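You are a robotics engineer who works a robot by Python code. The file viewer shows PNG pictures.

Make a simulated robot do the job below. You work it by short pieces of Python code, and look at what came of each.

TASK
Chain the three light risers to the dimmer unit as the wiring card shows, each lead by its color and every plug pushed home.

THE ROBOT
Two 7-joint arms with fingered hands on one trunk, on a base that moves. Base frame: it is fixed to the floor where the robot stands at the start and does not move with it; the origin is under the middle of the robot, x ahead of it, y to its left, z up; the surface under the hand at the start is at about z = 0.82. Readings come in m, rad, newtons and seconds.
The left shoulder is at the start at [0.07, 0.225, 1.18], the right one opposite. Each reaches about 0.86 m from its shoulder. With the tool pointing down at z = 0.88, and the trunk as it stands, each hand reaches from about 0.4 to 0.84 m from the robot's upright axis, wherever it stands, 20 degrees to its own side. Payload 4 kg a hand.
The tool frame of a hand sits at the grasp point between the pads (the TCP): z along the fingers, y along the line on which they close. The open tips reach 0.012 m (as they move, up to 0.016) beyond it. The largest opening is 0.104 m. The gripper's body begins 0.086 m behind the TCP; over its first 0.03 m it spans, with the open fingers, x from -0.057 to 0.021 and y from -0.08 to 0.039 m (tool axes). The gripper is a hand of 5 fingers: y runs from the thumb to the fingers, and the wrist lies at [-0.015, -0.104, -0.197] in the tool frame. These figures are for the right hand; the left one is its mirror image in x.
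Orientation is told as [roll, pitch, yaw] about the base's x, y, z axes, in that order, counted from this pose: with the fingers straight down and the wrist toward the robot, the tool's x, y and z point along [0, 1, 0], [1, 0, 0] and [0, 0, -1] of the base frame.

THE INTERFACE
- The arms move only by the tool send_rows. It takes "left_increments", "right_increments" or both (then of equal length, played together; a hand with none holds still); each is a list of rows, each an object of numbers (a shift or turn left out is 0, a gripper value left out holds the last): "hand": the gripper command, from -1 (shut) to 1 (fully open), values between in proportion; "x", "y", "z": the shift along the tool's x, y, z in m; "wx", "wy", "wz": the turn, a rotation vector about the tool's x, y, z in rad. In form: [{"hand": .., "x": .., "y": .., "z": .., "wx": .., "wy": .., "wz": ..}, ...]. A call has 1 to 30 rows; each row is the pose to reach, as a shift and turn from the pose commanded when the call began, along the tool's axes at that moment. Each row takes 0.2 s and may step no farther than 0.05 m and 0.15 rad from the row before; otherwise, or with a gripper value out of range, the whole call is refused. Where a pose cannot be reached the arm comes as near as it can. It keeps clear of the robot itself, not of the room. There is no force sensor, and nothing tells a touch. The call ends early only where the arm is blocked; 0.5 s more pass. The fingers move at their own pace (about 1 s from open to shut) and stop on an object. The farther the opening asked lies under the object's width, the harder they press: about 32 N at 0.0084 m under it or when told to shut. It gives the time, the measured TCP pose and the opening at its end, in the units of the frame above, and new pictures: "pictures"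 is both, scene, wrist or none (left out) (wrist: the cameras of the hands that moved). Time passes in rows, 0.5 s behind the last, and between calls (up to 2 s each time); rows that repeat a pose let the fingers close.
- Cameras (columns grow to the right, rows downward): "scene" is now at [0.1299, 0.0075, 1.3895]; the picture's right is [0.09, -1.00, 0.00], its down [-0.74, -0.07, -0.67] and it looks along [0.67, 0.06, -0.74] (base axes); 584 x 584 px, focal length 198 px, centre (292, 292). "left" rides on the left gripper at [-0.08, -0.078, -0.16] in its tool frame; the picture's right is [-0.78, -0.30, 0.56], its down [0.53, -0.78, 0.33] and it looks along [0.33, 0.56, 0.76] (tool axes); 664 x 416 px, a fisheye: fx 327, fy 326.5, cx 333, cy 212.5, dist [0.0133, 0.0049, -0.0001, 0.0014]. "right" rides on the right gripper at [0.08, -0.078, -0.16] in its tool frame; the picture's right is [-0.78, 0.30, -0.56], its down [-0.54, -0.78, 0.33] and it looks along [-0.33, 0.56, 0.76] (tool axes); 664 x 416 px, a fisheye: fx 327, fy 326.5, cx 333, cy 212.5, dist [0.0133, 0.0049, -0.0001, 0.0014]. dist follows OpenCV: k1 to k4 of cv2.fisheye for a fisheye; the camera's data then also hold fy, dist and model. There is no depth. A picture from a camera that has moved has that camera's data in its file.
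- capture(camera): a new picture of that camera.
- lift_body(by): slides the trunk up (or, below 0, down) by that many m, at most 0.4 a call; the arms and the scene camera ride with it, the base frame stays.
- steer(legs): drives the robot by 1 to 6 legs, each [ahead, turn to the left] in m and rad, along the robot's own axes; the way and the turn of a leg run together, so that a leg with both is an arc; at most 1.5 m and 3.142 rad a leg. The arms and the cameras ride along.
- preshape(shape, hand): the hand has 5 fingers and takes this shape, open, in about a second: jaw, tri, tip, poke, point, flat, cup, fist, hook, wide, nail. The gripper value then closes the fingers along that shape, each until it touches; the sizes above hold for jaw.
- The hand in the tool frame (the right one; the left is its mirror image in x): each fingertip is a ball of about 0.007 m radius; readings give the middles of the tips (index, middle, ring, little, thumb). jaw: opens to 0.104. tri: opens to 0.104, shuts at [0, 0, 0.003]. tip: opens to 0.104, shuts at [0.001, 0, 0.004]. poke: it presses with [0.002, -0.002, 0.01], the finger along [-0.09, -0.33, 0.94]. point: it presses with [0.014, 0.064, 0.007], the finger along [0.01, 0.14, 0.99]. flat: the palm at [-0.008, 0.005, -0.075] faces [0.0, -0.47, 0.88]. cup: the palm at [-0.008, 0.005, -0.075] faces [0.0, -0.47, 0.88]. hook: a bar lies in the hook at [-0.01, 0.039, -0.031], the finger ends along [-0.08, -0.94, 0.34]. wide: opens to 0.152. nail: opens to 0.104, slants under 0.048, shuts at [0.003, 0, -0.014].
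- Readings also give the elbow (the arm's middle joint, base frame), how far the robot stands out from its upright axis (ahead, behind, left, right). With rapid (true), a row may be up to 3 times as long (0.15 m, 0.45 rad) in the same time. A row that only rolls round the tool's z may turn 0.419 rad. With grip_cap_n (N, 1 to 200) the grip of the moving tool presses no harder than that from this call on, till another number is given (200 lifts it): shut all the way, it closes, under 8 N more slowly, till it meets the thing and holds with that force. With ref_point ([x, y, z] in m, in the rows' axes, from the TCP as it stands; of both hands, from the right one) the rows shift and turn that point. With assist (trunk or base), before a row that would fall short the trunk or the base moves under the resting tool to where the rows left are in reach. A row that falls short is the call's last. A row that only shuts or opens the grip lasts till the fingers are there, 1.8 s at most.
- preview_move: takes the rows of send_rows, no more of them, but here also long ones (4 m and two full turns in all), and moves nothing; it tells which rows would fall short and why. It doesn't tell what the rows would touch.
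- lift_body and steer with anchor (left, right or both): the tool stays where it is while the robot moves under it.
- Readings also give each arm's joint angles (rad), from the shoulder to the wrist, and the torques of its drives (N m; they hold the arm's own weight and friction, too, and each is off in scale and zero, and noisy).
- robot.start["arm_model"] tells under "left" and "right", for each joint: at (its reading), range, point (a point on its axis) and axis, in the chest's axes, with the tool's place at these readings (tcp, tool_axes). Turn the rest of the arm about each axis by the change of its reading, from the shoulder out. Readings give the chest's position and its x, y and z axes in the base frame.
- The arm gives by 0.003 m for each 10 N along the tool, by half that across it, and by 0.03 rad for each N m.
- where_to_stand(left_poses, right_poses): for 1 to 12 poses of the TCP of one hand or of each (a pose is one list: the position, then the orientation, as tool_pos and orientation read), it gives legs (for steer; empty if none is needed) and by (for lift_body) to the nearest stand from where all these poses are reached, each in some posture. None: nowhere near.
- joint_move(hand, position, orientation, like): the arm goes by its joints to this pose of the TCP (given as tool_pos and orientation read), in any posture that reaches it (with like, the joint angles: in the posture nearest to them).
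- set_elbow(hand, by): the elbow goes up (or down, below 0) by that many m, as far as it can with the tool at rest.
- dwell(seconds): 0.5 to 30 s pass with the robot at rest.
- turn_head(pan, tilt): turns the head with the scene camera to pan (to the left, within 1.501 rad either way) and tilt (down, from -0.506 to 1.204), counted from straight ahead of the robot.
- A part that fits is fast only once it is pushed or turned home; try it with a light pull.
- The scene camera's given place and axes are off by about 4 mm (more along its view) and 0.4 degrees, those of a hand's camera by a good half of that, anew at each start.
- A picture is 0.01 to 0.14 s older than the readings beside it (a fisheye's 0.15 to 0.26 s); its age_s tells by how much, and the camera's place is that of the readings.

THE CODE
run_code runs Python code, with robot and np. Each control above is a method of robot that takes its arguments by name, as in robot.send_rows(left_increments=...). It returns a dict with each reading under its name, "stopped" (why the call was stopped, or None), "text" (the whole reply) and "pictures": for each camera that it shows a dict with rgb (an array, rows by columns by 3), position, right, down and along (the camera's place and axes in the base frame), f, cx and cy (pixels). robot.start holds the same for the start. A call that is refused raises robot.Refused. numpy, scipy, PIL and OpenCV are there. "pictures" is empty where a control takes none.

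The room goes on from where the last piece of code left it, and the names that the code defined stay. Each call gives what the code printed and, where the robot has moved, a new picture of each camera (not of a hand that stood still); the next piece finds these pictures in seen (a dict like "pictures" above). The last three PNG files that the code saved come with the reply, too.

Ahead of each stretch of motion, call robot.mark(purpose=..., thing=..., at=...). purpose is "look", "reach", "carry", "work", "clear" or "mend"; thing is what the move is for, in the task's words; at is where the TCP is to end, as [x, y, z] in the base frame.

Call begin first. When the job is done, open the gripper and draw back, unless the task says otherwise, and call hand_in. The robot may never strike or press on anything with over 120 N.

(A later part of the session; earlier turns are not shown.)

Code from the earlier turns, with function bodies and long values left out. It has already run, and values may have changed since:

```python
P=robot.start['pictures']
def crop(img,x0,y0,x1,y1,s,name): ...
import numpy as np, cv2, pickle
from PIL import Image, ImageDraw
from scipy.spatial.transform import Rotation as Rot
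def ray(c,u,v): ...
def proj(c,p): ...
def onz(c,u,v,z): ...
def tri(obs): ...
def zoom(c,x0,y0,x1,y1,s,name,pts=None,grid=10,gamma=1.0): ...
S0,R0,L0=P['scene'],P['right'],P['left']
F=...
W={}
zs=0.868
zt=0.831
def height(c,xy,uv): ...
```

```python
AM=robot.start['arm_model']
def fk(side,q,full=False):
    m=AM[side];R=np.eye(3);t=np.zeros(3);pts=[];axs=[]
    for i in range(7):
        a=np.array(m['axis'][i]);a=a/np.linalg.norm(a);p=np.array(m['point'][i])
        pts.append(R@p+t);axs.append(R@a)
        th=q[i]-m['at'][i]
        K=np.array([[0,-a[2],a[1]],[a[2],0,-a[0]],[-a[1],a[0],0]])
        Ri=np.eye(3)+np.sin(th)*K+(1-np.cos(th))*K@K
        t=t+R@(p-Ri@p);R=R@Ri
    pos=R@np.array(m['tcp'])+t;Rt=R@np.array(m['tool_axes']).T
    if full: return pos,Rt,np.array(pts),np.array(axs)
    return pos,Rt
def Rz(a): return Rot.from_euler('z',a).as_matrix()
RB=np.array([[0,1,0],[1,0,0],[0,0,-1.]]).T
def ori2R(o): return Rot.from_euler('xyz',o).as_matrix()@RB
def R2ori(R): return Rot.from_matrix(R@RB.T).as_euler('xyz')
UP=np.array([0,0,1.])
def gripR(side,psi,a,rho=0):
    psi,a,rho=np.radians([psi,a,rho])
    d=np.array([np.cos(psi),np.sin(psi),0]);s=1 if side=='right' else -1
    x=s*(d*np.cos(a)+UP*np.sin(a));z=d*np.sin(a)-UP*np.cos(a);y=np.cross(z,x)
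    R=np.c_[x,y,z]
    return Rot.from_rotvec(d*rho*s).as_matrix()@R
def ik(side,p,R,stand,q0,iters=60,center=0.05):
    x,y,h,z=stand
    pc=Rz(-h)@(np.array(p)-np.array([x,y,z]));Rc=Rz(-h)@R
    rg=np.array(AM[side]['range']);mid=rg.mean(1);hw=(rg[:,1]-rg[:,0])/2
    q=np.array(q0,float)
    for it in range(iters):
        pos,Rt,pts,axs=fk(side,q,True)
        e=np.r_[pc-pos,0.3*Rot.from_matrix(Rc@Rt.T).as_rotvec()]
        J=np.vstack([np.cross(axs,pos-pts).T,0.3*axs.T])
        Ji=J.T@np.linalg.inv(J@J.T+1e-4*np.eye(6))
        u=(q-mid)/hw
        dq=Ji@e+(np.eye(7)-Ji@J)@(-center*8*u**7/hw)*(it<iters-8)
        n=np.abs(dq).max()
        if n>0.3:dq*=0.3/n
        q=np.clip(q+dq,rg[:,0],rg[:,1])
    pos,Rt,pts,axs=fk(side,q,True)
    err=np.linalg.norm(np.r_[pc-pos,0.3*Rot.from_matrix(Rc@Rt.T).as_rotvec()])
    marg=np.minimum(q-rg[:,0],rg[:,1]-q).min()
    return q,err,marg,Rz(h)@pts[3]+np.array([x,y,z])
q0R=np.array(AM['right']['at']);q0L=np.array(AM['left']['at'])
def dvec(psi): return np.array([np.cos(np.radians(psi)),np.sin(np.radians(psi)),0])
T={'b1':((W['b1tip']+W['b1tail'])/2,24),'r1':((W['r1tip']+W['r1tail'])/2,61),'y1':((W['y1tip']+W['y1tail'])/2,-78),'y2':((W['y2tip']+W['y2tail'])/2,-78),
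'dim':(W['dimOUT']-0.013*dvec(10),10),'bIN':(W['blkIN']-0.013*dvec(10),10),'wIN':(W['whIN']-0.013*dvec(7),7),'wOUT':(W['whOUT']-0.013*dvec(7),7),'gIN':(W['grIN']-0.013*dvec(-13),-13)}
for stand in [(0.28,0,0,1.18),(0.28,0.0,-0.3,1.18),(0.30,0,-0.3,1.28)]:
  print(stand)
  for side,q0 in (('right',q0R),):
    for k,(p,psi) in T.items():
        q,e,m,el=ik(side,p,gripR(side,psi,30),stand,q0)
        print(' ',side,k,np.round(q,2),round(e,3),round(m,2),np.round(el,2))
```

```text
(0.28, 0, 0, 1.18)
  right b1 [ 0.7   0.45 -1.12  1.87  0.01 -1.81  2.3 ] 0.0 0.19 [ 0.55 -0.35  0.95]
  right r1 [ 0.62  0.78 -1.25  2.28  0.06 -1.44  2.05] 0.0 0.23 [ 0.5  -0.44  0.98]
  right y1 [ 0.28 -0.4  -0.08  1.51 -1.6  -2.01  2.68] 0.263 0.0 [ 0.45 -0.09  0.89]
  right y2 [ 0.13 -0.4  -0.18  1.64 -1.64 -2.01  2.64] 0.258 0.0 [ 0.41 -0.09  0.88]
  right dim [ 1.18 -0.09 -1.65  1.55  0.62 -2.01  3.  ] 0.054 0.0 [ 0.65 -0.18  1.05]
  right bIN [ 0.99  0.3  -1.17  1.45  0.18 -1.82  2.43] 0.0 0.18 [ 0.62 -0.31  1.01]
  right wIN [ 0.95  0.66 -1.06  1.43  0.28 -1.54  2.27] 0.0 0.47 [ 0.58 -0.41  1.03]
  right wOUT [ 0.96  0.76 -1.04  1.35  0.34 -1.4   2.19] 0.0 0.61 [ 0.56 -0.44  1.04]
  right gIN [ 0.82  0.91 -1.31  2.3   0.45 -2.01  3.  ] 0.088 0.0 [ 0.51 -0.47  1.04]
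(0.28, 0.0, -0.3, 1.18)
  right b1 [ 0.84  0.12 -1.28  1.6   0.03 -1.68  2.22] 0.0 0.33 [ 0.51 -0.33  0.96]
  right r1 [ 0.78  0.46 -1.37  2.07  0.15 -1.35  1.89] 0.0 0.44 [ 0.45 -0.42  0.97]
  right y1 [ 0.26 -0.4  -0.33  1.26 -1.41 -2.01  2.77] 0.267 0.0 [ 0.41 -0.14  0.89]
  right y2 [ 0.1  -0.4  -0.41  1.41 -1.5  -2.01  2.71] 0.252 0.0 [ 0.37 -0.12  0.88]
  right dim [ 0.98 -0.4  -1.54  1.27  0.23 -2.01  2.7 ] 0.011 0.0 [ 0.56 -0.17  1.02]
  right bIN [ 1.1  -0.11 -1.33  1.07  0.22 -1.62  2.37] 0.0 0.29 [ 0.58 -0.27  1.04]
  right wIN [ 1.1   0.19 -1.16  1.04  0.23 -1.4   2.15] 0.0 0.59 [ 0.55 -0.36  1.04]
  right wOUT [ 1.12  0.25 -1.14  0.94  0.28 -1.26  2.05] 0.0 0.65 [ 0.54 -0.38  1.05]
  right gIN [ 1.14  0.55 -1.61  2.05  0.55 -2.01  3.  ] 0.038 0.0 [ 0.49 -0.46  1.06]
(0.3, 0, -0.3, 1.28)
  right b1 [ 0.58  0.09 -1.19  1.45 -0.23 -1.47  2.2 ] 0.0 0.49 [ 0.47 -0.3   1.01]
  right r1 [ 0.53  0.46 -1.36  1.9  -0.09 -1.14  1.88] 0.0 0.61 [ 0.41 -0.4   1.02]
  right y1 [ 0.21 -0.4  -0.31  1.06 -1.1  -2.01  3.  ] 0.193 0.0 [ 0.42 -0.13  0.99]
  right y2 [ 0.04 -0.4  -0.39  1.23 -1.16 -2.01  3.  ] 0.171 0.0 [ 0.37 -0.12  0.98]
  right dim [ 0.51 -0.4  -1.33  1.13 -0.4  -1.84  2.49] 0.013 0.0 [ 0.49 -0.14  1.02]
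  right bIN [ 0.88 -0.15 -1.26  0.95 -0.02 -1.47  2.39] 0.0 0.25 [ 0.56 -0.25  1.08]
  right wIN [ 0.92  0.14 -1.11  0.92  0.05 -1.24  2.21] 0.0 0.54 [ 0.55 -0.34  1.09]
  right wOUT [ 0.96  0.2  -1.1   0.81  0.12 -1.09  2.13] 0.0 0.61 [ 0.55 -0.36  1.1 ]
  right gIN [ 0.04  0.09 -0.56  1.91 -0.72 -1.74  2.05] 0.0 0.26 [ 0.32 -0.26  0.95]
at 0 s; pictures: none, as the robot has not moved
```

```python
import time
def fkb(side,Q):
    m=AM[side];n=len(Q);R=np.tile(np.eye(3),(n,1,1));t=np.zeros((n,3));pts=[];axs=[]
    for i in range(7):
        a=np.array(m['axis'][i]);a=a/np.linalg.norm(a);p=np.array(m['point'][i])
        pts.append(R@p+t);axs.append(R@a)
        th=(Q[:,i]-m['at'][i])[:,None,None]
        K=np.array([[0,-a[2],a[1]],[a[2],0,-a[0]],[-a[1],a[0],0]])
        Ri=np.eye(3)+np.sin(th)*K+(1-np.cos(th))*(K@K)
        t=t+np.einsum('nij,nj->ni',R,p-Ri@p);R=R@Ri
    return R@np.array(m['tcp'])+t,R@np.array(m['tool_axes']).T,np.stack(pts,1),np.stack(axs,1)
rng=np.random.default_rng(0)
def ikall(side,p,R,stand,n=60,branch=-1,iters=40):
    x,y,h,z=stand
    pc=Rz(-h)@(np.array(p)-np.array([x,y,z]));Rc=Rz(-h)@R
    rg=np.array(AM[side]['range'])
    Q=np.c_[rng.uniform(0,2.2,n),rng.uniform(-0.3,1.6,n),rng.uniform(-2,0,n),rng.uniform(0.6,2.2,n),rng.uniform(-1.5,2,n),rng.uniform(-1.9,-0.5,n),rng.uniform(0,3,n)]
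    if branch>0: Q[:,5]*=-1;Q[:,6]-=np.pi;Q[:,4]-=np.pi*np.sign(Q[:,4]);Q=np.clip(Q,rg[:,0],rg[:,1])
    for it in range(iters):
        pos,Rt,pts,axs=fkb(side,Q)
        e=np.c_[pc-pos,0.3*Rot.from_matrix(Rc@Rt.transpose(0,2,1)).as_rotvec()]
        J=np.concatenate([np.cross(axs,pos[:,None]-pts),0.3*axs],2).transpose(0,2,1)
        dq=np.einsum('nji,nj->ni',J,np.linalg.solve(J@J.transpose(0,2,1)+1e-4*np.eye(6),e[...,None])[...,0])
        dq*=np.minimum(1,0.4/(np.abs(dq).max(1)+1e-9))[:,None]
        Q=np.clip(Q+dq,rg[:,0],rg[:,1])
    pos,Rt,pts,axs=fkb(side,Q)
    e=np.linalg.norm(np.c_[pc-pos,0.3*Rot.from_matrix(Rc@Rt.transpose(0,2,1)).as_rotvec()],axis=1)
    marg=np.minimum(Q-rg[:,0],rg[:,1]-Q).min(1)
    el=pts[:,3]@Rz(h).T+np.array([x,y,z])
    ok=(e<1e-3)&(Q[:,5]*branch>0)
    return Q[ok],marg[ok],el[ok]
def best(side,p,R,stand,elz=0.98,**k):
    Q,m,el=ikall(side,p,R,stand,**k)
    ok=el[:,2]>elz
    if not ok.any(): return None,-1,None
    i=np.argmax(np.where(ok,m,-9));return Q[i],m[i],el[i]
t0=time.time()
names=['b1','r1','y1','y2','dim','bIN','wIN','wOUT','gIN']
print(names)
for stand in [(x,y,h,z) for (x,y,h) in [(0.28,0.04,0.15),(0.28,0.1,0),(0.3,0.1,-0.35),(0.33,0.2,-0.6),(0.28,-0.1,-0.35),(0.28,-0.2,0)] for z in (1.22,1.36)]:
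    for side in ('right','left'):
        out=[]
        for k in names:
            p,psi=T[k]
            rho=0 if len(k)==2 else 30
            out.append(best(side,p,gripR(side,psi,30,-rho*1),stand)[1])
        print(stand,side[0],np.round(out,2))
print(time.time()-t0)
print(gripR('right',0,30,-30)@np.array([-0.015,-0.104,-0.197]),gripR('left',0,30,-30)@np.array([0.015,-0.104,-0.197]))
```

```text
['b1', 'r1', 'y1', 'y2', 'dim', 'bIN', 'wIN', 'wOUT', 'gIN']
(0.28, 0.04, 0.15, 1.22) r [0.33 0.2  0.32 0.37 0.   0.09 0.46 0.64 0.  ]
(0.28, 0.04, 0.15, 1.22) l [-1.   -1.    0.49  0.45 -1.   -1.   -1.   -1.   -1.  ]
(0.28, 0.04, 0.15, 1.36) r [0.73 0.63 0.41 0.39 0.12 0.47 0.68 0.7  0.43]
(0.28, 0.04, 0.15, 1.36) l [-1.   -1.    0.49  0.5  -1.   -1.   -1.   -1.   -1.  ]
(0.28, 0.1, 0, 1.22) r [0.47 0.28 0.   0.29 0.04 0.25 0.66 0.86 0.  ]
(0.28, 0.1, 0, 1.22) l [-1.   -1.    0.43  0.34 -1.   -1.   -1.   -1.   -1.  ]
(0.28, 0.1, 0, 1.36) r [ 0.82  0.7   0.39  0.41  0.19  0.5   0.51 -1.    0.51]
(0.28, 0.1, 0, 1.36) l [-1.   -1.    0.42  0.41 -1.   -1.   -1.   -1.   -1.  ]
(0.3, 0.1, -0.35, 1.22) r [ 0.56  0.46  0.11  0.   -1.    0.31  0.56  0.58  0.  ]
(0.3, 0.1, -0.35, 1.22) l [-1.   -1.    0.28  0.18  0.   -1.   -1.   -1.   -1.  ]
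(0.3, 0.1, -0.35, 1.36) r [ 0.62  0.86  0.19  0.26 -1.   -1.   -1.   -1.    0.49]
(0.3, 0.1, -0.35, 1.36) l [-1.   -1.    0.66  0.61 -1.   -1.   -1.   -1.   -1.  ]
(0.33, 0.2, -0.6, 1.22) r [ 0.72  0.61  0.02  0.   -1.    0.25 -1.   -1.    0.18]
(0.33, 0.2, -0.6, 1.22) l [-1.   -1.    0.15  0.09 -1.   -1.   -1.   -1.   -1.  ]
(0.33, 0.2, -0.6, 1.36) r [ 0.58  0.96  0.15  0.27  0.11 -1.   -1.   -1.    0.6 ]
(0.33, 0.2, -0.6, 1.36) l [-1.   -1.    0.53  0.47 -1.   -1.   -1.   -1.   -1.  ]
(0.28, -0.1, -0.35, 1.22) r [ 0.21  0.53 -1.   -1.   -1.   -1.   -1.    0.16 -1.  ]
(0.28, -0.1, -0.35, 1.22) l [ 0.06  0.21  0.07  0.03  0.   -1.   -1.   -1.   -1.  ]
(0.28, -0.1, -0.35, 1.36) r [ 0.07  0.49 -1.   -1.   -1.   -1.   -1.   -1.    0.16]
(0.28, -0.1, -0.35, 1.36) l [ 0.25  0.37  0.53  0.5   0.17 -1.   -1.   -1.   -1.  ]
(0.28, -0.2, 0, 1.22) r [ 0.22  0.42 -1.   -1.   -1.   -1.    0.29  0.38  0.  ]
(0.28, -0.2, 0, 1.22) l [-1.    0.24  0.17  0.09  0.03 -1.   -1.   -1.   -1.  ]
(0.28, -0.2, 0, 1.36) r [ 0.18  0.51 -1.   -1.   -1.   -1.   -1.   -1.    0.06]
(0.28, -0.2, 0, 1.36) l [ 0.06  0.26  0.61  0.54  0.32 -1.   -1.   -1.   -1.  ]
13.777459383010864
[-0.1115  0.1716  0.0893] [-0.1115 -0.1716  0.0893]
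at 0 s; pictures: none, as the robot has not moved
```

```python
for stand in [(x,y,h,z) for (x,y,h) in [(0.26,0.04,0.15),(0.30,0.05,0.15),(0.30,0.1,0.15),(0.3,0.0,0)] for z in (1.30,1.36,1.42)]:
    for rho0 in (0,25):
        out=[]
        for k in names:
            p,psi=T[k]
            rho=0 if len(k)==2 else rho0
            out.append(best('right',p,gripR('right',psi,30,rho),stand)[1])
        print(stand,rho0,np.round(out,2))
stand=(0.30,0.05,0.15,1.36)
for k in names:
    p,psi=T[k]
    Q,m,el=ikall('right',p,gripR('right',psi,30,0 if len(k)==2 else 20),stand,n=100)
    o=np.argsort(el[:,2]);print(k,len(Q))
    for i in o[::max(1,len(o)//5)]: print('   ',np.round(Q[i],2),round(m[i],2),np.round(el[i],2))
```

```text
(0.26, 0.04, 0.15, 1.3) 0 [0.66 0.48 0.17 0.42 0.24 0.53 0.8  0.92 0.38]
(0.26, 0.04, 0.15, 1.3) 25 [0.65 0.48 0.38 0.42 0.32 0.66 0.94 0.9  0.38]
(0.26, 0.04, 0.15, 1.36) 0 [0.75 0.67 0.3  0.4  0.3  0.64 0.88 0.81 0.53]
(0.26, 0.04, 0.15, 1.36) 25 [0.75 0.67 0.4  0.43 0.47 0.78 0.91 0.65 0.55]
(0.26, 0.04, 0.15, 1.42) 0 [0.69 0.9  0.34 0.35 0.34 0.57 0.65 0.36 0.61]
(0.26, 0.04, 0.15, 1.42) 25 [ 0.69  0.9   0.42  0.44  0.44  0.73  0.6  -1.    0.68]
(0.3, 0.05, 0.15, 1.3) 0 [0.64 0.39 0.19 0.39 0.24 0.53 0.77 0.88 0.37]
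(0.3, 0.05, 0.15, 1.3) 25 [0.64 0.39 0.41 0.42 0.25 0.6  0.9  1.04 0.29]
(0.3, 0.05, 0.15, 1.36) 0 [0.74 0.59 0.43 0.46 0.29 0.61 0.88 0.99 0.55]
(0.3, 0.05, 0.15, 1.36) 25 [0.74 0.59 0.41 0.45 0.46 0.74 1.01 0.91 0.47]
(0.3, 0.05, 0.15, 1.42) 0 [0.69 0.82 0.38 0.44 0.35 0.62 0.82 0.74 0.6 ]
(0.3, 0.05, 0.15, 1.42) 25 [0.71 0.82 0.48 0.49 0.46 0.72 0.87 0.59 0.65]
(0.3, 0.1, 0.15, 1.3) 0 [0.66 0.39 0.34 0.39 0.25 0.58 0.83 0.97 0.39]
(0.3, 0.1, 0.15, 1.3) 25 [0.66 0.39 0.43 0.42 0.28 0.67 1.   0.95 0.36]
(0.3, 0.1, 0.15, 1.36) 0 [0.81 0.6  0.45 0.44 0.37 0.68 0.97 0.92 0.57]
(0.3, 0.1, 0.15, 1.36) 25 [0.82 0.6  0.21 0.34 0.51 0.8  1.01 0.72 0.53]
(0.3, 0.1, 0.15, 1.42) 0 [0.76 0.82 0.47 0.51 0.43 0.69 0.84 0.58 0.64]
(0.3, 0.1, 0.15, 1.42) 25 [0.76 0.82 0.45 0.23 0.53 0.8  0.73 0.09 0.64]
(0.3, 0.0, 0, 1.3) 0 [0.57 0.49 0.35 0.05 0.15 0.46 0.7  0.81 0.25]
(0.3, 0.0, 0, 1.3) 25 [0.57 0.49 0.34 0.35 0.29 0.59 0.83 0.97 0.33]
(0.3, 0.0, 0, 1.36) 0 [0.66 0.69 0.31 0.34 0.21 0.54 0.77 0.85 0.48]
(0.3, 0.0, 0, 1.36) 25 [0.66 0.69 0.32 0.14 0.36 0.65 0.91 0.86 0.5 ]
(0.3, 0.0, 0, 1.42) 0 [0.59 0.9  0.24 0.33 0.16 0.44 0.68 0.6  0.55]
(0.3, 0.0, 0, 1.42) 25 [0.59 0.91 0.22 0.26 0.33 0.6  0.77 0.52 0.62]
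b1 99
    [-0.09 -0.02 -0.1   1.63 -0.69 -1.03  1.78] 0.38 [ 0.39 -0.15  1.03]
    [-0.06 -0.4   0.3   1.63 -0.82 -0.74  1.4 ] 0.0 [ 0.39 -0.04  1.05]
    [ 0.24  0.57 -0.91  1.63 -0.28 -1.37  2.46] 0.54 [ 0.51 -0.31  1.08]
    [ 0.45  0.66 -1.23  1.63 -0.13 -1.41  2.66] 0.34 [ 0.55 -0.33  1.12]
    [ 0.74  0.69 -1.65  1.63  0.05 -1.42  2.91] 0.09 [ 0.61 -0.33  1.16]
    [ 0.85  0.68 -1.8   1.63  0.12 -1.42  3.  ] 0.0 [ 0.63 -0.32  1.18]
r1 96
    [-0.45  0.04 -0.01  1.92 -0.07 -0.66  0.91] 0.45 [ 0.28 -0.2   1.06]
    [-0.25  0.67 -0.61  1.92 -0.38 -0.84  1.93] 0.59 [ 0.38 -0.36  1.1 ]
    [ 0.13  0.9  -1.14  1.92 -0.41 -0.98  2.36] 0.59 [ 0.48 -0.4   1.14]
    [ 0.41  0.94 -1.5   1.92 -0.39 -1.05  2.56] 0.44 [ 0.53 -0.4   1.17]
    [ 0.66  0.93 -1.82  1.92 -0.37 -1.11  2.73] 0.27 [ 0.57 -0.39  1.19]
    [ 1.01  0.81 -2.28  1.92 -0.31 -1.2   3.  ] 0.0 [ 0.63 -0.36  1.22]
y1 24
    [ 0.66  0.31 -1.36  1.3   1.06 -2.01 -1.97] 0.0 [ 0.61 -0.21  1.11]
    [ 0.71  0.31 -1.44  1.3   1.13 -1.96 -1.94] 0.04 [ 0.62 -0.21  1.12]
    [ 0.77  0.32 -1.55  1.3   1.22 -1.91 -1.92] 0.1 [ 0.64 -0.21  1.13]
    [ 0.87  0.31 -1.71  1.3   1.35 -1.81 -1.89] 0.2 [ 0.65 -0.21  1.15]
    [ 0.92  0.31 -1.78  1.3   1.41 -1.76 -1.88] 0.24 [ 0.66 -0.2   1.16]
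    [ 1.23  0.14 -2.35  1.3   1.9  -1.39 -1.91] 0.21 [ 0.71 -0.15  1.24]
y2 25
    [ 0.6   0.36 -1.38  1.45  1.06 -2.01 -1.87] 0.0 [ 0.6  -0.23  1.1 ]
    [ 0.69  0.37 -1.52  1.45  1.18 -1.92 -1.82] 0.08 [ 0.62 -0.23  1.12]
    [ 0.8   0.37 -1.68  1.45  1.31 -1.82 -1.79] 0.18 [ 0.64 -0.23  1.14]
    [ 0.9   0.35 -1.83  1.45  1.42 -1.72 -1.77] 0.29 [ 0.66 -0.22  1.16]
    [ 1.01  0.32 -1.99  1.45  1.54 -1.61 -1.76] 0.39 [ 0.68 -0.21  1.18]
dim 98
    [ 0.04 -0.01 -0.61  1.68 -0.51 -1.55  2.38] 0.39 [ 0.43 -0.14  1.03]
    [-0.1  -0.28 -0.34  1.68 -0.75 -1.36  2.12] 0.12 [ 0.38 -0.07  1.04]
    [ 0.35  0.27 -1.06  1.68 -0.1  -1.69  2.81] 0.2 [ 0.53 -0.21  1.06]
    [ 0.52  0.34 -1.28  1.68  0.08 -1.69  2.99] 0.01 [ 0.58 -0.23  1.09]
    [ 0.53  0.34 -1.29  1.68  0.08 -1.69  3.  ] 0.0 [ 0.58 -0.23  1.09]
    [ 1.42  0.04 -2.47  1.68  0.9  -1.19 -2.41] 0.1 [ 0.72 -0.11  1.3 ]
bIN 98
    [ 0.25  0.02  0.02  1.42 -0.32 -1.24  1.82] 0.42 [ 0.5  -0.15  1.05]
    [ 0.33 -0.31  0.45  1.42 -0.58 -1.08  1.47] 0.09 [ 0.51 -0.05  1.07]
    [ 0.41  0.49 -0.66  1.42  0.12 -1.3   2.38] 0.63 [ 0.56 -0.29  1.09]
    [ 0.55  0.61 -0.94  1.42  0.26 -1.26  2.56] 0.45 [ 0.58 -0.31  1.13]
    [ 0.85  0.71 -1.43  1.42  0.47 -1.17  2.82] 0.18 [ 0.63 -0.33  1.19]
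    [ 1.08  0.7  -1.8   1.42  0.6  -1.07  3.  ] 0.0 [ 0.66 -0.32  1.23]
wIN 93
    [ 0.4   0.14  0.5   1.18 -0.19 -1.07  1.37] 0.54 [ 0.55 -0.2   1.07]
    [ 0.34  0.6  -0.23  1.18  0.26 -1.05  1.94] 0.96 [ 0.54 -0.33  1.11]
    [ 0.45  0.8  -0.64  1.18  0.46 -0.97  2.19] 0.82 [ 0.55 -0.37  1.15]
    [ 0.65  0.91 -1.05  1.18  0.6  -0.88  2.38] 0.62 [ 0.58 -0.39  1.19]
    [ 0.86  0.95 -1.43  1.18  0.7  -0.8   2.53] 0.47 [ 0.6  -0.39  1.23]
    [ 1.28  0.89 -2.18  1.18  0.86 -0.6   2.84] 0.16 [ 0.64 -0.37  1.29]
wOUT 92
    [ 0.47  0.29  0.54  0.99 -0.09 -0.99  1.28] 0.69 [ 0.57 -0.24  1.09]
    [ 0.4   0.68 -0.23  0.99  0.4  -0.93  1.79] 0.95 [ 0.55 -0.34  1.13]
    [ 0.55  0.87 -0.75  0.99  0.65 -0.81  2.05] 0.95 [ 0.57 -0.38  1.18]
    [ 0.71  0.94 -1.12  0.99  0.78 -0.73  2.19] 0.81 [ 0.58 -0.39  1.21]
    [ 0.85  0.97 -1.4   0.99  0.87 -0.66  2.29] 0.71 [ 0.59 -0.4   1.23]
    [ 1.23  0.92 -2.16  0.99  1.09 -0.46  2.55] 0.4 [ 0.64 -0.38  1.28]
gIN 88
    [-0.33 -0.17  0.49  2.04 -0.28 -1.21  1.73] 0.23 [ 0.31 -0.13  1.05]
    [-0.5   0.44  0.06  2.04 -0.1  -1.35  2.42] 0.47 [ 0.3  -0.32  1.09]
    [-0.39  0.97 -0.38  2.04  0.09 -1.35  3.  ] 0.0 [ 0.39 -0.44  1.18]
    [-0.39  0.97 -0.38  2.04  0.09 -1.35  3.  ] 0.0 [ 0.39 -0.44  1.18]
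    [-0.39  0.97 -0.38  2.04  0.09 -1.35  3.  ] 0.0 [ 0.39 -0.44  1.18]
    [ 1.35  1.09 -2.57  2.04  0.31 -1.17 -2.39] 0.0 [ 0.6  -0.42  1.31]
at 0 s; pictures: none, as the robot has not moved
```

```python
import copy
AM=copy.deepcopy(robot.start['arm_model'])
AMr=copy.deepcopy(AM)
def sweep(side,p,R,stand,n=150,m=8):
    global AM
    AM[side]['range'][6]=[-9,9];AM[side]['range'][4]=[-9,9]
    Q,_,el=ikall(side,p,R,stand,n=n)
    AM[side]['range']=copy.deepcopy(AMr[side]['range'])
    Q[:,6]=np.mod(Q[:,6],2*np.pi);Q[:,4]=np.mod(Q[:,4]+np.pi,2*np.pi)-np.pi
    for t in np.linspace(-0.3,-2.55,m):
        if len(Q)==0: break
        i=np.argmin(abs(Q[:,2]-t))
        if abs(Q[i,2]-t)<0.15: print('   ',np.round(Q[i],2),np.round(el[i],2))
stand=(0.30,0.05,0.15,1.33)
for k,rho in [('y1',0),('wOUT',0),('wOUT',-15),('gIN',0),('dim',0),('dim',20),('r1',0),('b1',0),('bIN',0)]:
    print(k,rho);p,psi=T[k];sweep('right',p,gripR('right',psi,30,rho),stand)
```

```text
y1 0
    [ 0.83  0.36 -1.57  1.41  1.29 -1.94  4.43] [ 0.65 -0.22  1.12]
    [ 1.05  0.32 -1.91  1.41  1.56 -1.71  4.47] [ 0.69 -0.21  1.17]
    [ 1.21  0.25 -2.16  1.41  1.76 -1.53  4.45] [ 0.71 -0.18  1.2 ]
    [ 1.4   0.06 -2.52  1.41  2.09 -1.27  4.35] [ 0.72 -0.12  1.26]
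wOUT 0
    [ 0.36  0.66 -0.31  1.18 -0.05 -1.07  2.02] [ 0.54 -0.34  1.09]
    [ 0.46  0.81 -0.63  1.18  0.11 -1.06  2.22] [ 0.55 -0.37  1.12]
    [ 0.6   0.9  -0.95  1.18  0.23 -1.04  2.38] [ 0.57 -0.39  1.16]
    [ 0.78  0.95 -1.28  1.18  0.34 -1.    2.52] [ 0.59 -0.39  1.19]
    [ 0.94  0.97 -1.56  1.18  0.42 -0.97  2.63] [ 0.6  -0.39  1.21]
    [ 1.14  0.95 -1.9   1.18  0.52 -0.91  2.77] [ 0.63 -0.39  1.24]
    [ 1.31  0.89 -2.22  1.18  0.61 -0.84  2.9 ] [ 0.65 -0.37  1.26]
    [ 1.45  0.79 -2.56  1.18  0.71 -0.75  3.07] [ 0.67 -0.35  1.29]
wOUT -15
    [ 0.34  0.55 -0.31  1.14 -0.43 -1.1   2.1 ] [ 0.54 -0.31  1.07]
    [ 0.44  0.7  -0.63  1.14 -0.25 -1.16  2.28] [ 0.56 -0.34  1.1 ]
    [ 0.57  0.8  -0.95  1.14 -0.09 -1.19  2.44] [ 0.58 -0.36  1.13]
    [ 0.73  0.85 -1.26  1.14  0.05 -1.19  2.57] [ 0.6  -0.37  1.16]
    [ 0.91  0.87 -1.59  1.14  0.19 -1.17  2.71] [ 0.62 -0.37  1.19]
    [ 1.08  0.85 -1.9   1.14  0.32 -1.14  2.84] [ 0.64 -0.36  1.22]
    [ 1.23  0.8  -2.19  1.14  0.44 -1.1   2.96] [ 0.66 -0.35  1.24]
    [ 1.38  0.68 -2.57  1.14  0.62 -1.01  3.13] [ 0.68 -0.32  1.26]
gIN 0
    [-0.33  0.65 -0.31  2.06 -0.31 -1.74  2.61] [ 0.36 -0.36  1.07]
    [-0.15  0.9  -0.62  2.06 -0.09 -1.8   2.9 ] [ 0.42 -0.41  1.12]
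    [ 0.08  1.03 -0.94  2.06  0.07 -1.81  3.1 ] [ 0.47 -0.43  1.15]
    [ 0.34  1.1  -1.26  2.06  0.18 -1.79  3.26] [ 0.51 -0.43  1.17]
    [ 0.61  1.11 -1.58  2.06  0.28 -1.76  3.39] [ 0.54 -0.43  1.2 ]
    [ 0.88  1.09 -1.91  2.06  0.37 -1.71  3.51] [ 0.57 -0.42  1.22]
    [ 1.18  1.01 -2.28  2.06  0.49 -1.64  3.68] [ 0.61 -0.4   1.25]
    [ 1.37  0.88 -2.55  2.06  0.59 -1.55  3.83] [ 0.65 -0.37  1.27]
dim 0
    [-0.08 -0.4  -0.4   1.56 -1.19 -1.45  2.12] [ 0.38 -0.03  1.03]
    [ 0.05 -0.19 -0.63  1.56 -0.93 -1.68  2.25] [ 0.42 -0.09  1.01]
    [ 0.26  0.02 -0.93  1.56 -0.58 -1.89  2.48] [ 0.5  -0.14  1.01]
    [ 0.52  0.15 -1.27  1.56 -0.17 -2.01  2.78] [ 0.57 -0.17  1.05]
    [ 0.76  0.19 -1.58  1.56  0.2  -2.    3.07] [ 0.63 -0.17  1.09]
    [ 1.03  0.14 -1.92  1.56  0.58 -1.89  3.36] [ 0.68 -0.15  1.16]
    [ 1.3  -0.01 -2.27  1.56  0.95 -1.66  3.6 ] [ 0.71 -0.1   1.23]
dim 20
    [-0.12 -0.37 -0.29  1.76 -0.81 -1.38  2.01] [ 0.37 -0.04  1.02]
    [ 0.05 -0.02 -0.61  1.76 -0.5  -1.64  2.34] [ 0.43 -0.14  1.  ]
    [ 0.29  0.22 -0.94  1.76 -0.18 -1.76  2.68] [ 0.51 -0.2   1.02]
    [ 0.54  0.35 -1.25  1.76  0.1  -1.77  2.97] [ 0.58 -0.23  1.06]
    [ 0.82  0.39 -1.59  1.76  0.36 -1.71  3.25] [ 0.65 -0.23  1.12]
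    [ 1.08  0.34 -1.9   1.76  0.58 -1.59  3.48] [ 0.69 -0.21  1.17]
    [ 1.34  0.21 -2.22  1.76  0.79 -1.4   3.71] [ 0.72 -0.17  1.24]
    [ 1.56 -0.03 -2.54  1.76  0.99 -1.13  3.94] [ 0.73 -0.09  1.31]
r1 0
    [-0.41  0.44 -0.3   2.02 -0.24 -0.82  1.49] [ 0.32 -0.31  1.05]
    [-0.23  0.73 -0.62  2.02 -0.33 -0.92  1.92] [ 0.39 -0.38  1.08]
    [-0.    0.89 -0.94  2.02 -0.35 -1.    2.2 ] [ 0.45 -0.4   1.11]
    [ 0.24  0.97 -1.26  2.02 -0.35 -1.06  2.39] [ 0.5  -0.41  1.13]
    [ 0.52  0.99 -1.59  2.02 -0.34 -1.11  2.57] [ 0.54 -0.41  1.16]
    [ 0.79  0.96 -1.92  2.02 -0.32 -1.17  2.73] [ 0.58 -0.4   1.18]
    [ 1.03  0.88 -2.23  2.02 -0.29 -1.22  2.92] [ 0.62 -0.38  1.21]
    [ 1.25  0.72 -2.54  2.02 -0.23 -1.28  3.15] [ 0.67 -0.33  1.23]
b1 0
    [-0.06  0.19 -0.3   1.73 -0.56 -1.23  1.92] [ 0.41 -0.22  1.  ]
    [ 0.1   0.47 -0.66  1.73 -0.37 -1.39  2.24] [ 0.47 -0.29  1.03]
    [ 0.28  0.62 -0.94  1.73 -0.22 -1.45  2.45] [ 0.52 -0.33  1.07]
    [ 0.5   0.71 -1.26  1.73 -0.07 -1.48  2.66] [ 0.56 -0.34  1.1 ]
    [ 0.74  0.74 -1.58  1.73  0.06 -1.48  2.85] [ 0.6  -0.34  1.14]
    [ 0.98  0.71 -1.91  1.73  0.2  -1.46  3.04] [ 0.65 -0.33  1.18]
    [ 1.21  0.61 -2.24  1.73  0.34 -1.4   3.26] [ 0.68 -0.3   1.22]
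bIN 0
    [ 0.28  0.11 -0.28  1.43 -0.58 -1.4   2.02] [ 0.52 -0.17  1.02]
    [ 0.39  0.33 -0.62  1.43 -0.31 -1.52  2.26] [ 0.55 -0.24  1.05]
    [ 0.56  0.49 -0.96  1.43 -0.07 -1.56  2.49] [ 0.59 -0.28  1.08]
    [ 0.75  0.57 -1.28  1.43  0.14 -1.55  2.69] [ 0.63 -0.29  1.12]
    [ 0.95  0.59 -1.59  1.43  0.33 -1.51  2.86] [ 0.66 -0.29  1.16]
    [ 1.16  0.56 -1.91  1.43  0.52 -1.44  3.03] [ 0.69 -0.28  1.21]
    [ 1.32  0.49 -2.19  1.43  0.68 -1.34  3.17] [ 0.71 -0.26  1.24]
at 0 s; pictures: none, as the robot has not moved
```

```python
print('card BR',tri([(S0,(236+1.4,263.3+1.7)),(L0,(377,234))]))
print('card TR',tri([(S0,(215+1.4,189.5+1.7)),(L0,(235,139))]))
print('card BL',tri([(S0,(129.5+1.4,287+1.7)),(L0,(259,393))]))
for uv in [(312,150),(460,35)]: print(onz(L0,*uv,zt))
stand=(0.272,0.034,0.25,1.34)
for k,a,rho in [('b1',20,0),('b1',30,0),('r1',30,0),('dim',30,20),('dim',20,20),('bIN',30,15),('bIN',20,15),('wIN',18,15),('wOUT',25,20),('gIN',25,0),('y1',25,0),('y2',25,0)]:
    p,psi=T[k]
    for br in (-1,1):
        q,m,el=best('right',p,gripR('right',psi,a,rho),stand,branch=br,n=120)
        if q is not None: print(k,a,rho,br,np.round(q,2),round(m,2),np.round(el,2))
print(robot.where_to_stand(right_poses=[list(T[k][0])+list(R2ori(gripR('right',T[k][1],25,0 if len(k)==2 else 15))) for k in names])['text'])
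```

```text
card BR (array([0.774 , 0.3083, 0.8316]), [array([-0.1, -0. ]), array([ 0.1, -0.1])])
card TR (array([0.91  , 0.3762, 1.0851]), [array([0.4, 0.1]), array([-0.7,  0.6])])
card BL (array([0.5902, 0.6728, 0.8388]), [array([-0.3, -0.1]), array([ 0.4, -0.1])])
[1.054  0.3674 0.831 ]
[ 1.0744 -0.0703  0.831 ]
b1 20 0 -1 [ 0.07  0.26 -0.33  1.63 -0.43 -1.43  1.89] 0.57 [ 0.46 -0.23  1.02]
b1 20 0 1 [ 1.25  0.63 -2.23  1.63 -2.56  1.33 -0.05] 0.3 [ 0.69 -0.28  1.24]
b1 30 0 -1 [-0.    0.32 -0.37  1.67 -0.48 -1.29  2.09] 0.71 [ 0.44 -0.26  1.02]
b1 30 0 1 [-0.07 -0.02 -0.03  1.67  2.47  1.09 -1.38] 0.38 [ 0.39 -0.16  1.01]
r1 30 0 -1 [ 0.22  0.98 -1.22  1.98 -0.35 -1.06  2.46] 0.54 [ 0.51 -0.41  1.15]
r1 30 0 1 [-0.    0.91 -0.93  1.98  2.79  1.01 -0.85] 0.07 [ 0.47 -0.41  1.12]
dim 30 20 -1 [ 0.08 -0.01 -0.53  1.7  -0.49 -1.61  2.37] 0.39 [ 0.44 -0.14  1.01]
dim 30 20 1 [ 1.2   0.35 -2.05  1.7  -2.44  1.46  0.45] 0.42 [ 0.7  -0.19  1.22]
dim 20 20 -1 [ 0.13 -0.07 -0.43  1.67 -0.43 -1.71  2.17] 0.3 [ 0.45 -0.12  1.02]
dim 20 20 1 [ 1.19  0.4  -1.94  1.67 -2.31  1.44  0.2 ] 0.55 [ 0.7  -0.2   1.22]
bIN 30 15 -1 [ 0.29  0.25 -0.2   1.44 -0.22 -1.37  2.07] 0.64 [ 0.52 -0.22  1.04]
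bIN 30 15 1 [ 1.3   0.69 -2.1   1.44 -2.42  1.07  0.01] 0.44 [ 0.69 -0.3   1.26]
bIN 20 15 -1 [ 0.67  0.64 -0.96  1.35  0.41 -1.43  2.42] 0.58 [ 0.61 -0.3   1.13]
bIN 20 15 1 [ 1.25  0.7  -1.95  1.35 -2.25  1.13 -0.32] 0.61 [ 0.69 -0.3   1.25]
wIN 18 15 -1 [ 0.68  0.9  -0.93  1.1   0.66 -1.13  2.12] 0.88 [ 0.6  -0.37  1.18]
wIN 18 15 1 [ 1.16  0.96 -1.82  1.1  -2.12  0.89 -0.77] 0.74 [ 0.64 -0.37  1.25]
wOUT 25 20 -1 [ 0.41  0.69 -0.06  0.97  0.37 -1.07  1.67] 0.94 [ 0.56 -0.34  1.11]
wOUT 25 20 1 [ 1.03  1.04 -1.68  0.97 -2.02  0.67 -0.93] 0.84 [ 0.61 -0.39  1.24]
gIN 25 0 -1 [-0.33  0.1   0.17  2.01 -0.61 -1.56  2.04] 0.45 [ 0.32 -0.22  1.02]
gIN 25 0 1 [-0.31  0.    0.24  2.01  2.48  1.5  -1.18] 0.38 [ 0.32 -0.19  1.02]
y1 25 0 -1 [ 1.22  0.35 -2.16  1.39  1.8  -1.45 -1.93] 0.4 [ 0.7  -0.19  1.22]
y1 25 0 1 [ 1.26  0.32 -2.23  1.39 -1.28  1.4   1.2 ] 0.33 [ 0.71 -0.18  1.23]
y2 25 0 -1 [ 1.06  0.45 -1.95  1.53  1.6  -1.56 -1.79] 0.45 [ 0.68 -0.23  1.19]
y2 25 0 1 [ 1.05  0.46 -1.94  1.53 -1.55  1.57  1.35] 0.44 [ 0.68 -0.23  1.18]
legs: [[0.3, 0.0]]
by: -0.1
at 0 s; pictures: scene
```

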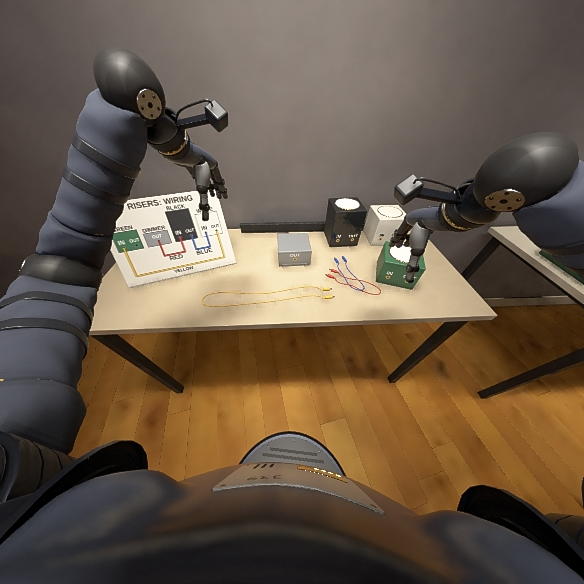

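```python
def show(r):
    global last
    last=r
    for k in ['stopped','time_s','right_tool_pos','right_orientation','right_width','right_shape','right_fingertips','right_joint angles','right_joint torques','right_elbow','left_tool_pos','left_orientation','left_joint angles','robot x, y, heading','chest position']:
        print(k,r.get(k))
robot.mark(purpose='reach',thing='blue lead, first plug',at=[0.835,-0.127,0.84])
r=robot.lift_body(by=0.16);print(r['stopped'])
r=robot.steer(legs=[[0.275,0.25]]);print(r['stopped'])
r=robot.preshape(shape='tip',hand='right');show(r);print(r['text'])
```

```text
None
None
stopped None
time_s 6.0
right_tool_pos [0.7954, -0.041, 1.2805]
right_orientation [0.0, -0.001, 0.246]
right_width 0.1035
right_shape tip
right_fingertips [[0.0007, 0.0581, 0.0031], [-0.0091, -0.0029, -0.0465], [-0.0246, -0.0083, -0.0525], [-0.0369, -0.0095, -0.0582], [0.0007, -0.0589, 0.0019]]
right_joint angles [1.546, 0.92, -1.044, 2.131, 1.222, -1.745, 1.077]
right_joint torques [13.23, 1.06, 5.57, -1.14, -0.59, 0.29, -0.01]
right_elbow [0.6645, -0.3573, 1.342]
left_tool_pos [0.7789, 0.404, 1.3364]
left_orientation [0.0, 0.0, 0.248]
left_joint angles [1.417, 0.654, -0.682, 1.696, 0.972, -1.911, 0.653]
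robot x, y, heading [0.2716, 0.0359, 0.249]
chest position [0.271, 0.0337, 1.3371]
time_s: 6.0
left_tool_pos: [0.7789, 0.404, 1.3364]
left_orientation: [0.0, 0.0, 0.248]
left_width: 0.1037
left_shape: jaw
left_fingertips: [[-0.0063, 0.0579, 0.0038], [0.0107, 0.059, 0.0046], [0.0274, 0.0601, 0.0005], [0.0426, 0.0564, -0.0181], [-0.0005, -0.0593, 0.0028]]
left_joint angles: [1.417, 0.654, -0.682, 1.696, 0.972, -1.911, 0.653]
left_joint torques: [16.25, 2.18, 3.48, -0.76, -0.62, 1.0, 0.09]
left_elbow: [0.4977, 0.5204, 1.3117]
right_tool_pos: [0.7954, -0.041, 1.2805]
right_orientation: [0.0, -0.001, 0.246]
right_width: 0.1035
right_shape: tip
right_fingertips: [[0.0007, 0.0581, 0.0031], [-0.0091, -0.0029, -0.0465], [-0.0246, -0.0083, -0.0525], [-0.0369, -0.0095, -0.0582], [0.0007, -0.0589, 0.0019]]
right_joint angles: [1.546, 0.92, -1.044, 2.131, 1.222, -1.745, 1.077]
right_joint torques: [13.23, 1.06, 5.57, -1.14, -0.59, 0.29, -0.01]
right_elbow: [0.6645, -0.3573, 1.342]
trunk travel left (down, up): [-0.833, 0.107]
robot x, y, heading: [0.2716, 0.0359, 0.249]
stands out: [0.659, 0.27, 0.497, 0.551]
chest position: [0.271, 0.0337, 1.3371]
chest axes: [[0.9693, 0.2459, -0.0001], [-0.2459, 0.9693, 0.0], [0.0001, 0.0, 1.0]]
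head pan, tilt: [0.094, 0.831]
at 6 s; pictures: scene, right, left
```

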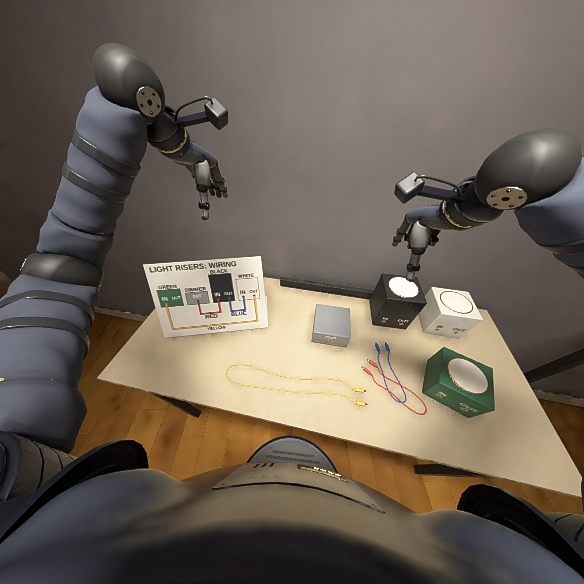

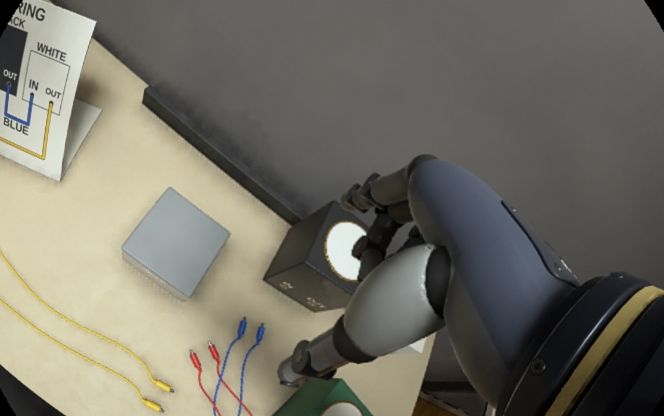

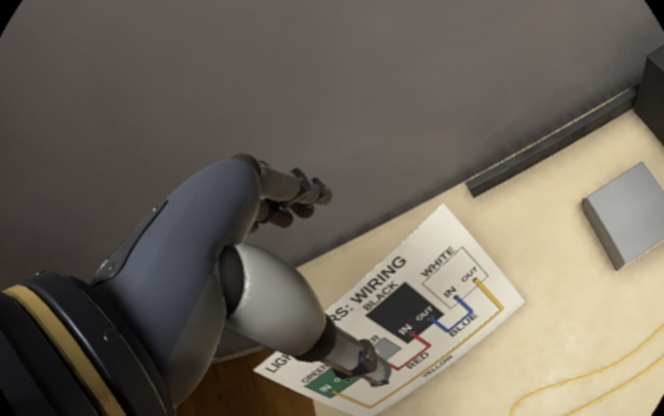

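```python
S1,R1,L1=seen['scene'],seen['right'],seen['left']
def curstand(r=None):
    r=r or last
    c=r['chest position'];ax=r['chest axes'][0]
    return (c[0],c[1],np.arctan2(ax[1],ax[0]),c[2])
def pose(side,r=None):
    r=r or last
    return np.array(r[side+'_tool_pos']),ori2R(r[side+'_orientation'])
MOUNT={}
for side,c in (('right',R0),('left',L0)):
    p,R=pose(side,robot.start)
    MOUNT[side]=(R.T@(c['position']-p),R.T@np.c_[c['right'],c['down'],c['along']])
    p,R=pose(side)
    c=seen[side]
    print(MOUNT[side],R.T@(c['position']-p),R.T@np.c_[c['right'],c['down'],c['along']])
def camat(side,p,R):
    t,M=MOUNT[side];A=R@M
    c={k:R0[k] for k in ('f','fy','cx','cy','dist','model')}
    c.update(position=p+R@t,right=A[:,0],down=A[:,1],along=A[:,2]);return c
st=curstand();print(st)
tg=[W['blkOUT'],W['blkIN'],W['whIN'],T['b1'][0],T['r1'][0]]
cands=[]
ql=np.array(last['left_joint angles'])
for i in range(6000):
    C=np.array([rng.uniform(0.78,0.88),rng.uniform(0.13,0.22),rng.uniform(1.03,1.12)])
    o=np.array([rng.uniform(-0.7,0.7),rng.uniform(-0.9,0.2),rng.uniform(-1.3,0)])
    R=ori2R(o);p=C-R@MOUNT['left'][0]
    c=camat('left',p,R);uv=np.array([proj(c,t) for t in tg])
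    if uv[:,0].min()<410 or uv[:,0].max()>620 or uv[:,1].min()<40 or uv[:,1].max()>370: continue
    pts=np.array([[x,y,z] for x in(-0.024,0.058) for y in(-0.068,0.074) for z in (-0.12,0.011)])@R.T+p
    if pts[:,2].min()<0.94 or pts[:,1].min()<0.06 or pts[:,0].max()>1.02 or pts[:,1].max()>0.3: continue
    q,e,m,el=ik('left',p,R,st,ql,iters=30)
    if e>1e-3: continue
    cands.append((m,C,o,p,q,uv[0],np.linalg.norm(C-W['blkOUT'])))
print(len(cands))
cands.sort(key=lambda c:-(min(c[0],0.3)-3*c[6]+2*c[1][0]))
for c in cands[:8]: print([np.round(x,3) for x in c])
zoom(S1,380,130,560,300,6,'s.png',grid=0,gamma=0.7)
zoom(R1,260,140,520,400,4,'r.png',grid=0,gamma=0.6)
```

```text
(array([ 0.0812, -0.0791, -0.1593]), array([[-0.7764, -0.5348, -0.3335],
       [ 0.297 , -0.7771,  0.5549],
       [-0.5559,  0.3318,  0.7622]])) [ 0.0801 -0.0767 -0.1587] [[-0.7756 -0.5352 -0.3347]
 [ 0.2971 -0.7774  0.5544]
 [-0.5569  0.3305  0.762 ]]
(array([-0.0807, -0.0791, -0.1589]), array([[-0.7759,  0.5344,  0.335 ],
       [-0.2971, -0.7781,  0.5533],
       [ 0.5564,  0.3298,  0.7626]])) [-0.0798 -0.0785 -0.1601] [[-0.7761  0.5337  0.3359]
 [-0.2945 -0.7778  0.5552]
 [ 0.5575  0.332   0.7609]]
(0.271, 0.0337, np.float64(0.24844691339071057), 1.3371)
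0
at 6 s; pictures: s.png, r.png
```

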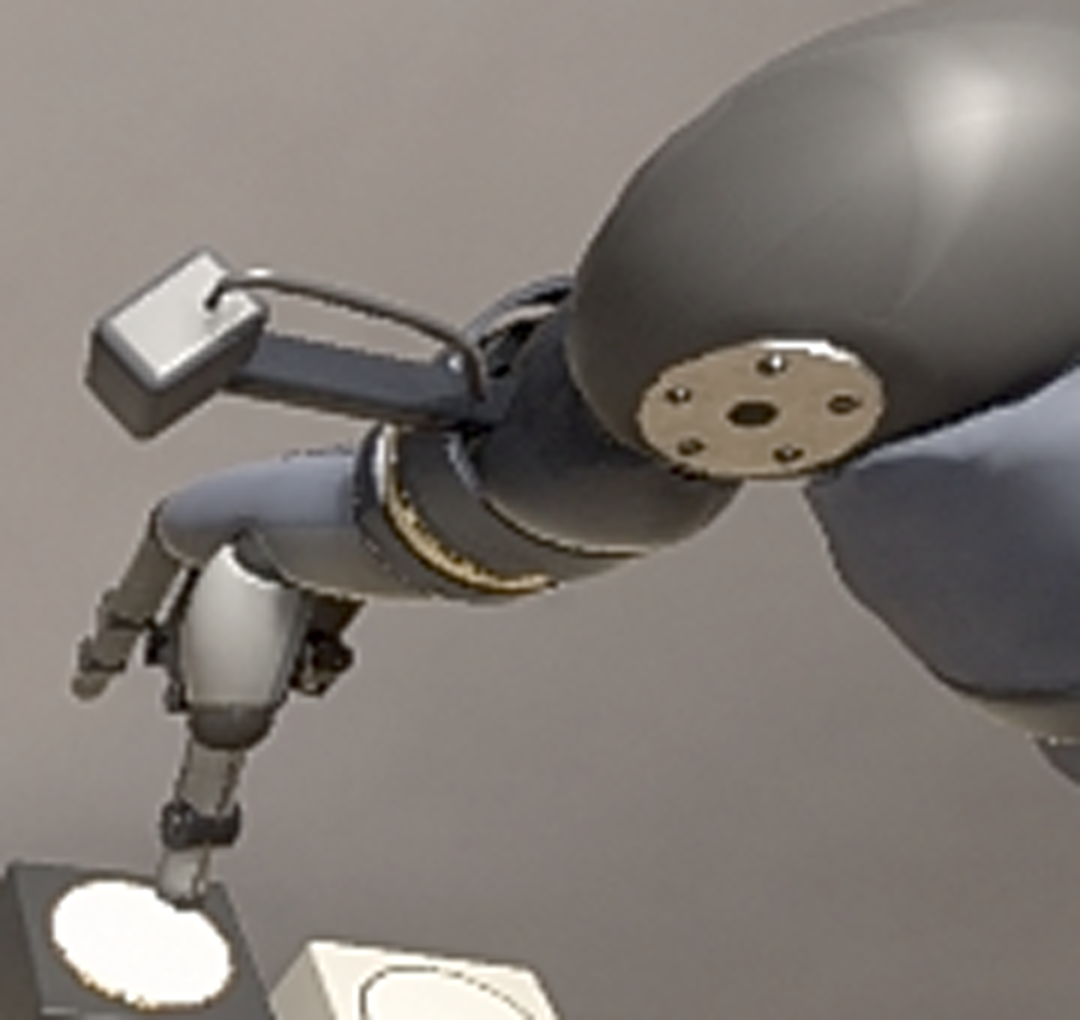

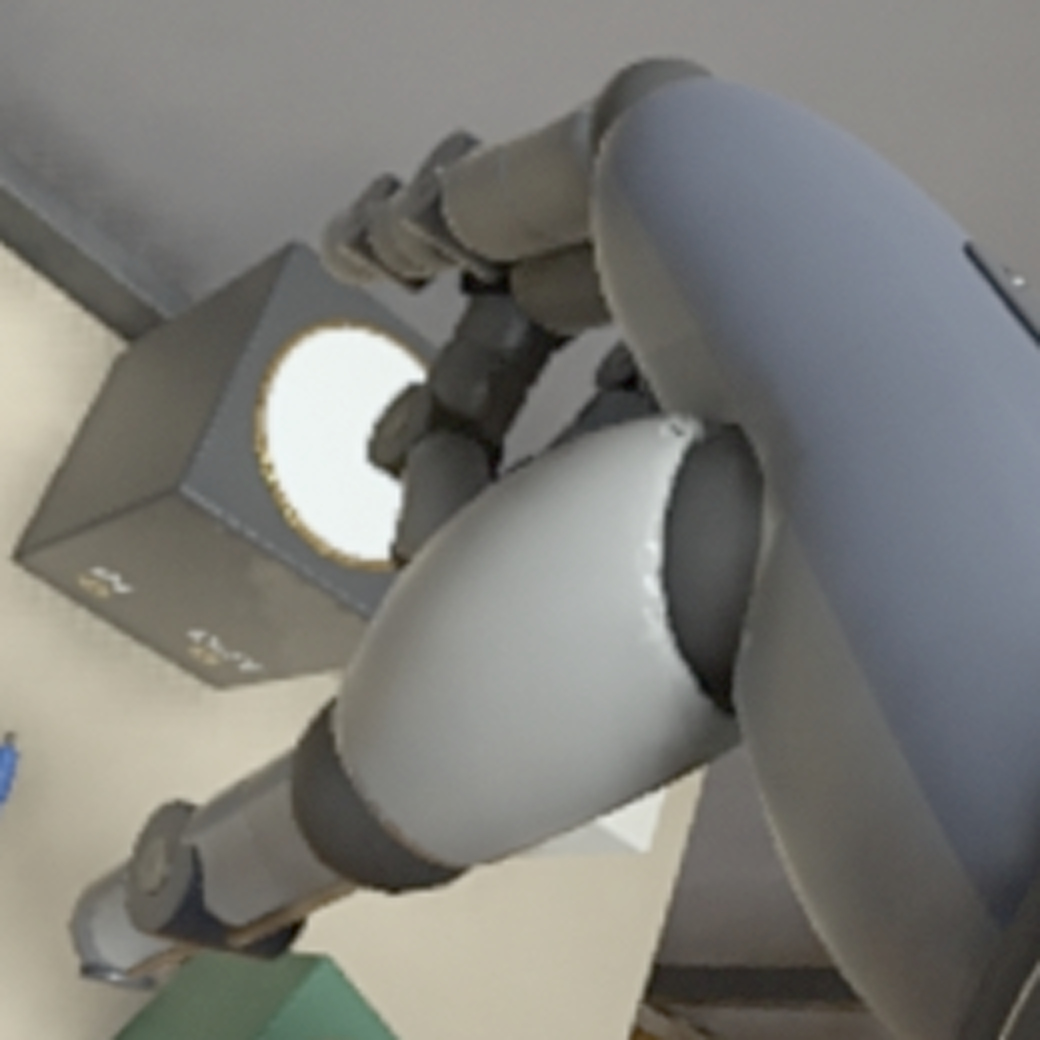

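```python
cands=[];cnt=np.zeros(4)
for i in range(40000):
    C=np.array([rng.uniform(0.74,0.88),rng.uniform(0.13,0.28),rng.uniform(1.0,1.15)])
    o=np.array([rng.uniform(-1,1),rng.uniform(-1.2,0.4),rng.uniform(-1.7,0)])
    R=ori2R(o);p=C-R@MOUNT['left'][0]
    pts=np.array([[x,y,z] for x in(-0.024,0.058) for y in(-0.068,0.074) for z in (-0.12,0.011)])@R.T+p
    if pts[:,2].min()<0.93 or pts[:,1].min()<0.04 or pts[:,0].max()>1.02 or pts[:,1].max()>0.3: cnt[1]+=1;continue
    c=camat('left',p,R);uv=np.array([proj(c,t) for t in tg])
    if uv[:,0].min()<400 or uv[:,0].max()>630 or uv[:,1].min()<30 or uv[:,1].max()>380: cnt[0]+=1;continue
    wr=p+R@np.array([0.015,-0.104,-0.197])
    if np.linalg.norm(wr-np.array([0.283,0.269,1.337]))>0.66: cnt[3]+=1;continue
    q,e,m,el=ik('left',p,R,st,ql,iters=25)
    if e>1e-3: cnt[2]+=1;continue
    cands.append((m,C,o,p,q,uv[0],np.linalg.norm(C-W['blkOUT'])))
    if len(cands)>400: break
print(len(cands),cnt)
cands.sort(key=lambda c:-(min(c[0],0.3)-2*c[6]+3*c[1][0]-c[1][2]))
for c in cands[:8]: print([np.round(x,3) for x in c])
c=robot.capture(camera='right');print(c.keys(),c['pictures']['right']['position'],R1['position'])
```

```text
141 [ 1910. 37915.    10.    24.]
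[np.float64(0.496), array([0.788, 0.214, 1.076]), array([ 0.319, -0.378, -1.305]), array([0.942, 0.132, 0.988]), array([ 0.978,  0.094, -0.928,  0.794,  1.699, -0.824, -1.489]), array([434.478,  87.928]), np.float64(0.492)]
[np.float64(0.43), array([0.802, 0.233, 1.089]), array([ 0.192, -0.355, -1.272]), array([0.943, 0.148, 0.985]), array([ 1.038,  0.029, -0.845,  0.592,  1.688, -0.977, -1.515]), array([424.516,  89.251]), np.float64(0.51)]
[np.float64(0.472), array([0.795, 0.185, 1.127]), array([-0.393, -0.402, -0.687]), array([0.913, 0.105, 0.994]), array([ 0.897,  0.071, -0.788,  0.834,  1.609, -0.868, -0.785]), array([468.101, 168.778]), np.float64(0.49)]
[np.float64(0.461), array([0.78 , 0.243, 1.052]), array([ 0.453, -0.609, -1.579]), array([0.921, 0.116, 1.009]), array([ 0.921,  0.059, -0.743,  0.693,  1.95 , -1.051, -1.931]), array([452.197, 169.238]), np.float64(0.511)]
[np.float64(0.554), array([0.786, 0.164, 1.132]), array([-0.199, -0.156, -0.692]), array([0.898, 0.134, 0.975]), array([ 0.939,  0.152, -0.955,  1.018,  1.26 , -0.898, -0.396]), array([465.024,  74.493]), np.float64(0.48)]
[np.float64(0.353), array([0.801, 0.226, 1.112]), array([-0.651, -0.629, -0.633]), array([0.917, 0.101, 1.017]), array([ 0.935, -0.048, -0.531,  0.478,  1.895, -1.09 , -1.197]), array([452.621, 253.389]), np.float64(0.514)]
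[np.float64(0.412), array([0.793, 0.211, 1.113]), array([-0.707, -0.552, -0.505]), array([0.912, 0.097, 1.007]), array([ 0.831,  0.01 , -0.589,  0.704,  1.839, -0.94 , -0.972]), array([459.624, 246.312]), np.float64(0.504)]
[np.float64(0.439), array([0.796, 0.2  , 1.127]), array([-0.589, -0.557, -0.541]), array([0.923, 0.099, 1.019]), array([ 0.849,  0.037, -0.65 ,  0.784,  1.786, -0.862, -0.921]), array([480.304, 239.771]), np.float64(0.502)]
dict_keys(['stopped', 'text', 'taken', 'pictures']) [0.7013 0.018  1.4391] [0.7013 0.018  1.4391]
at 6 s; pictures: none, as the robot has not moved
```

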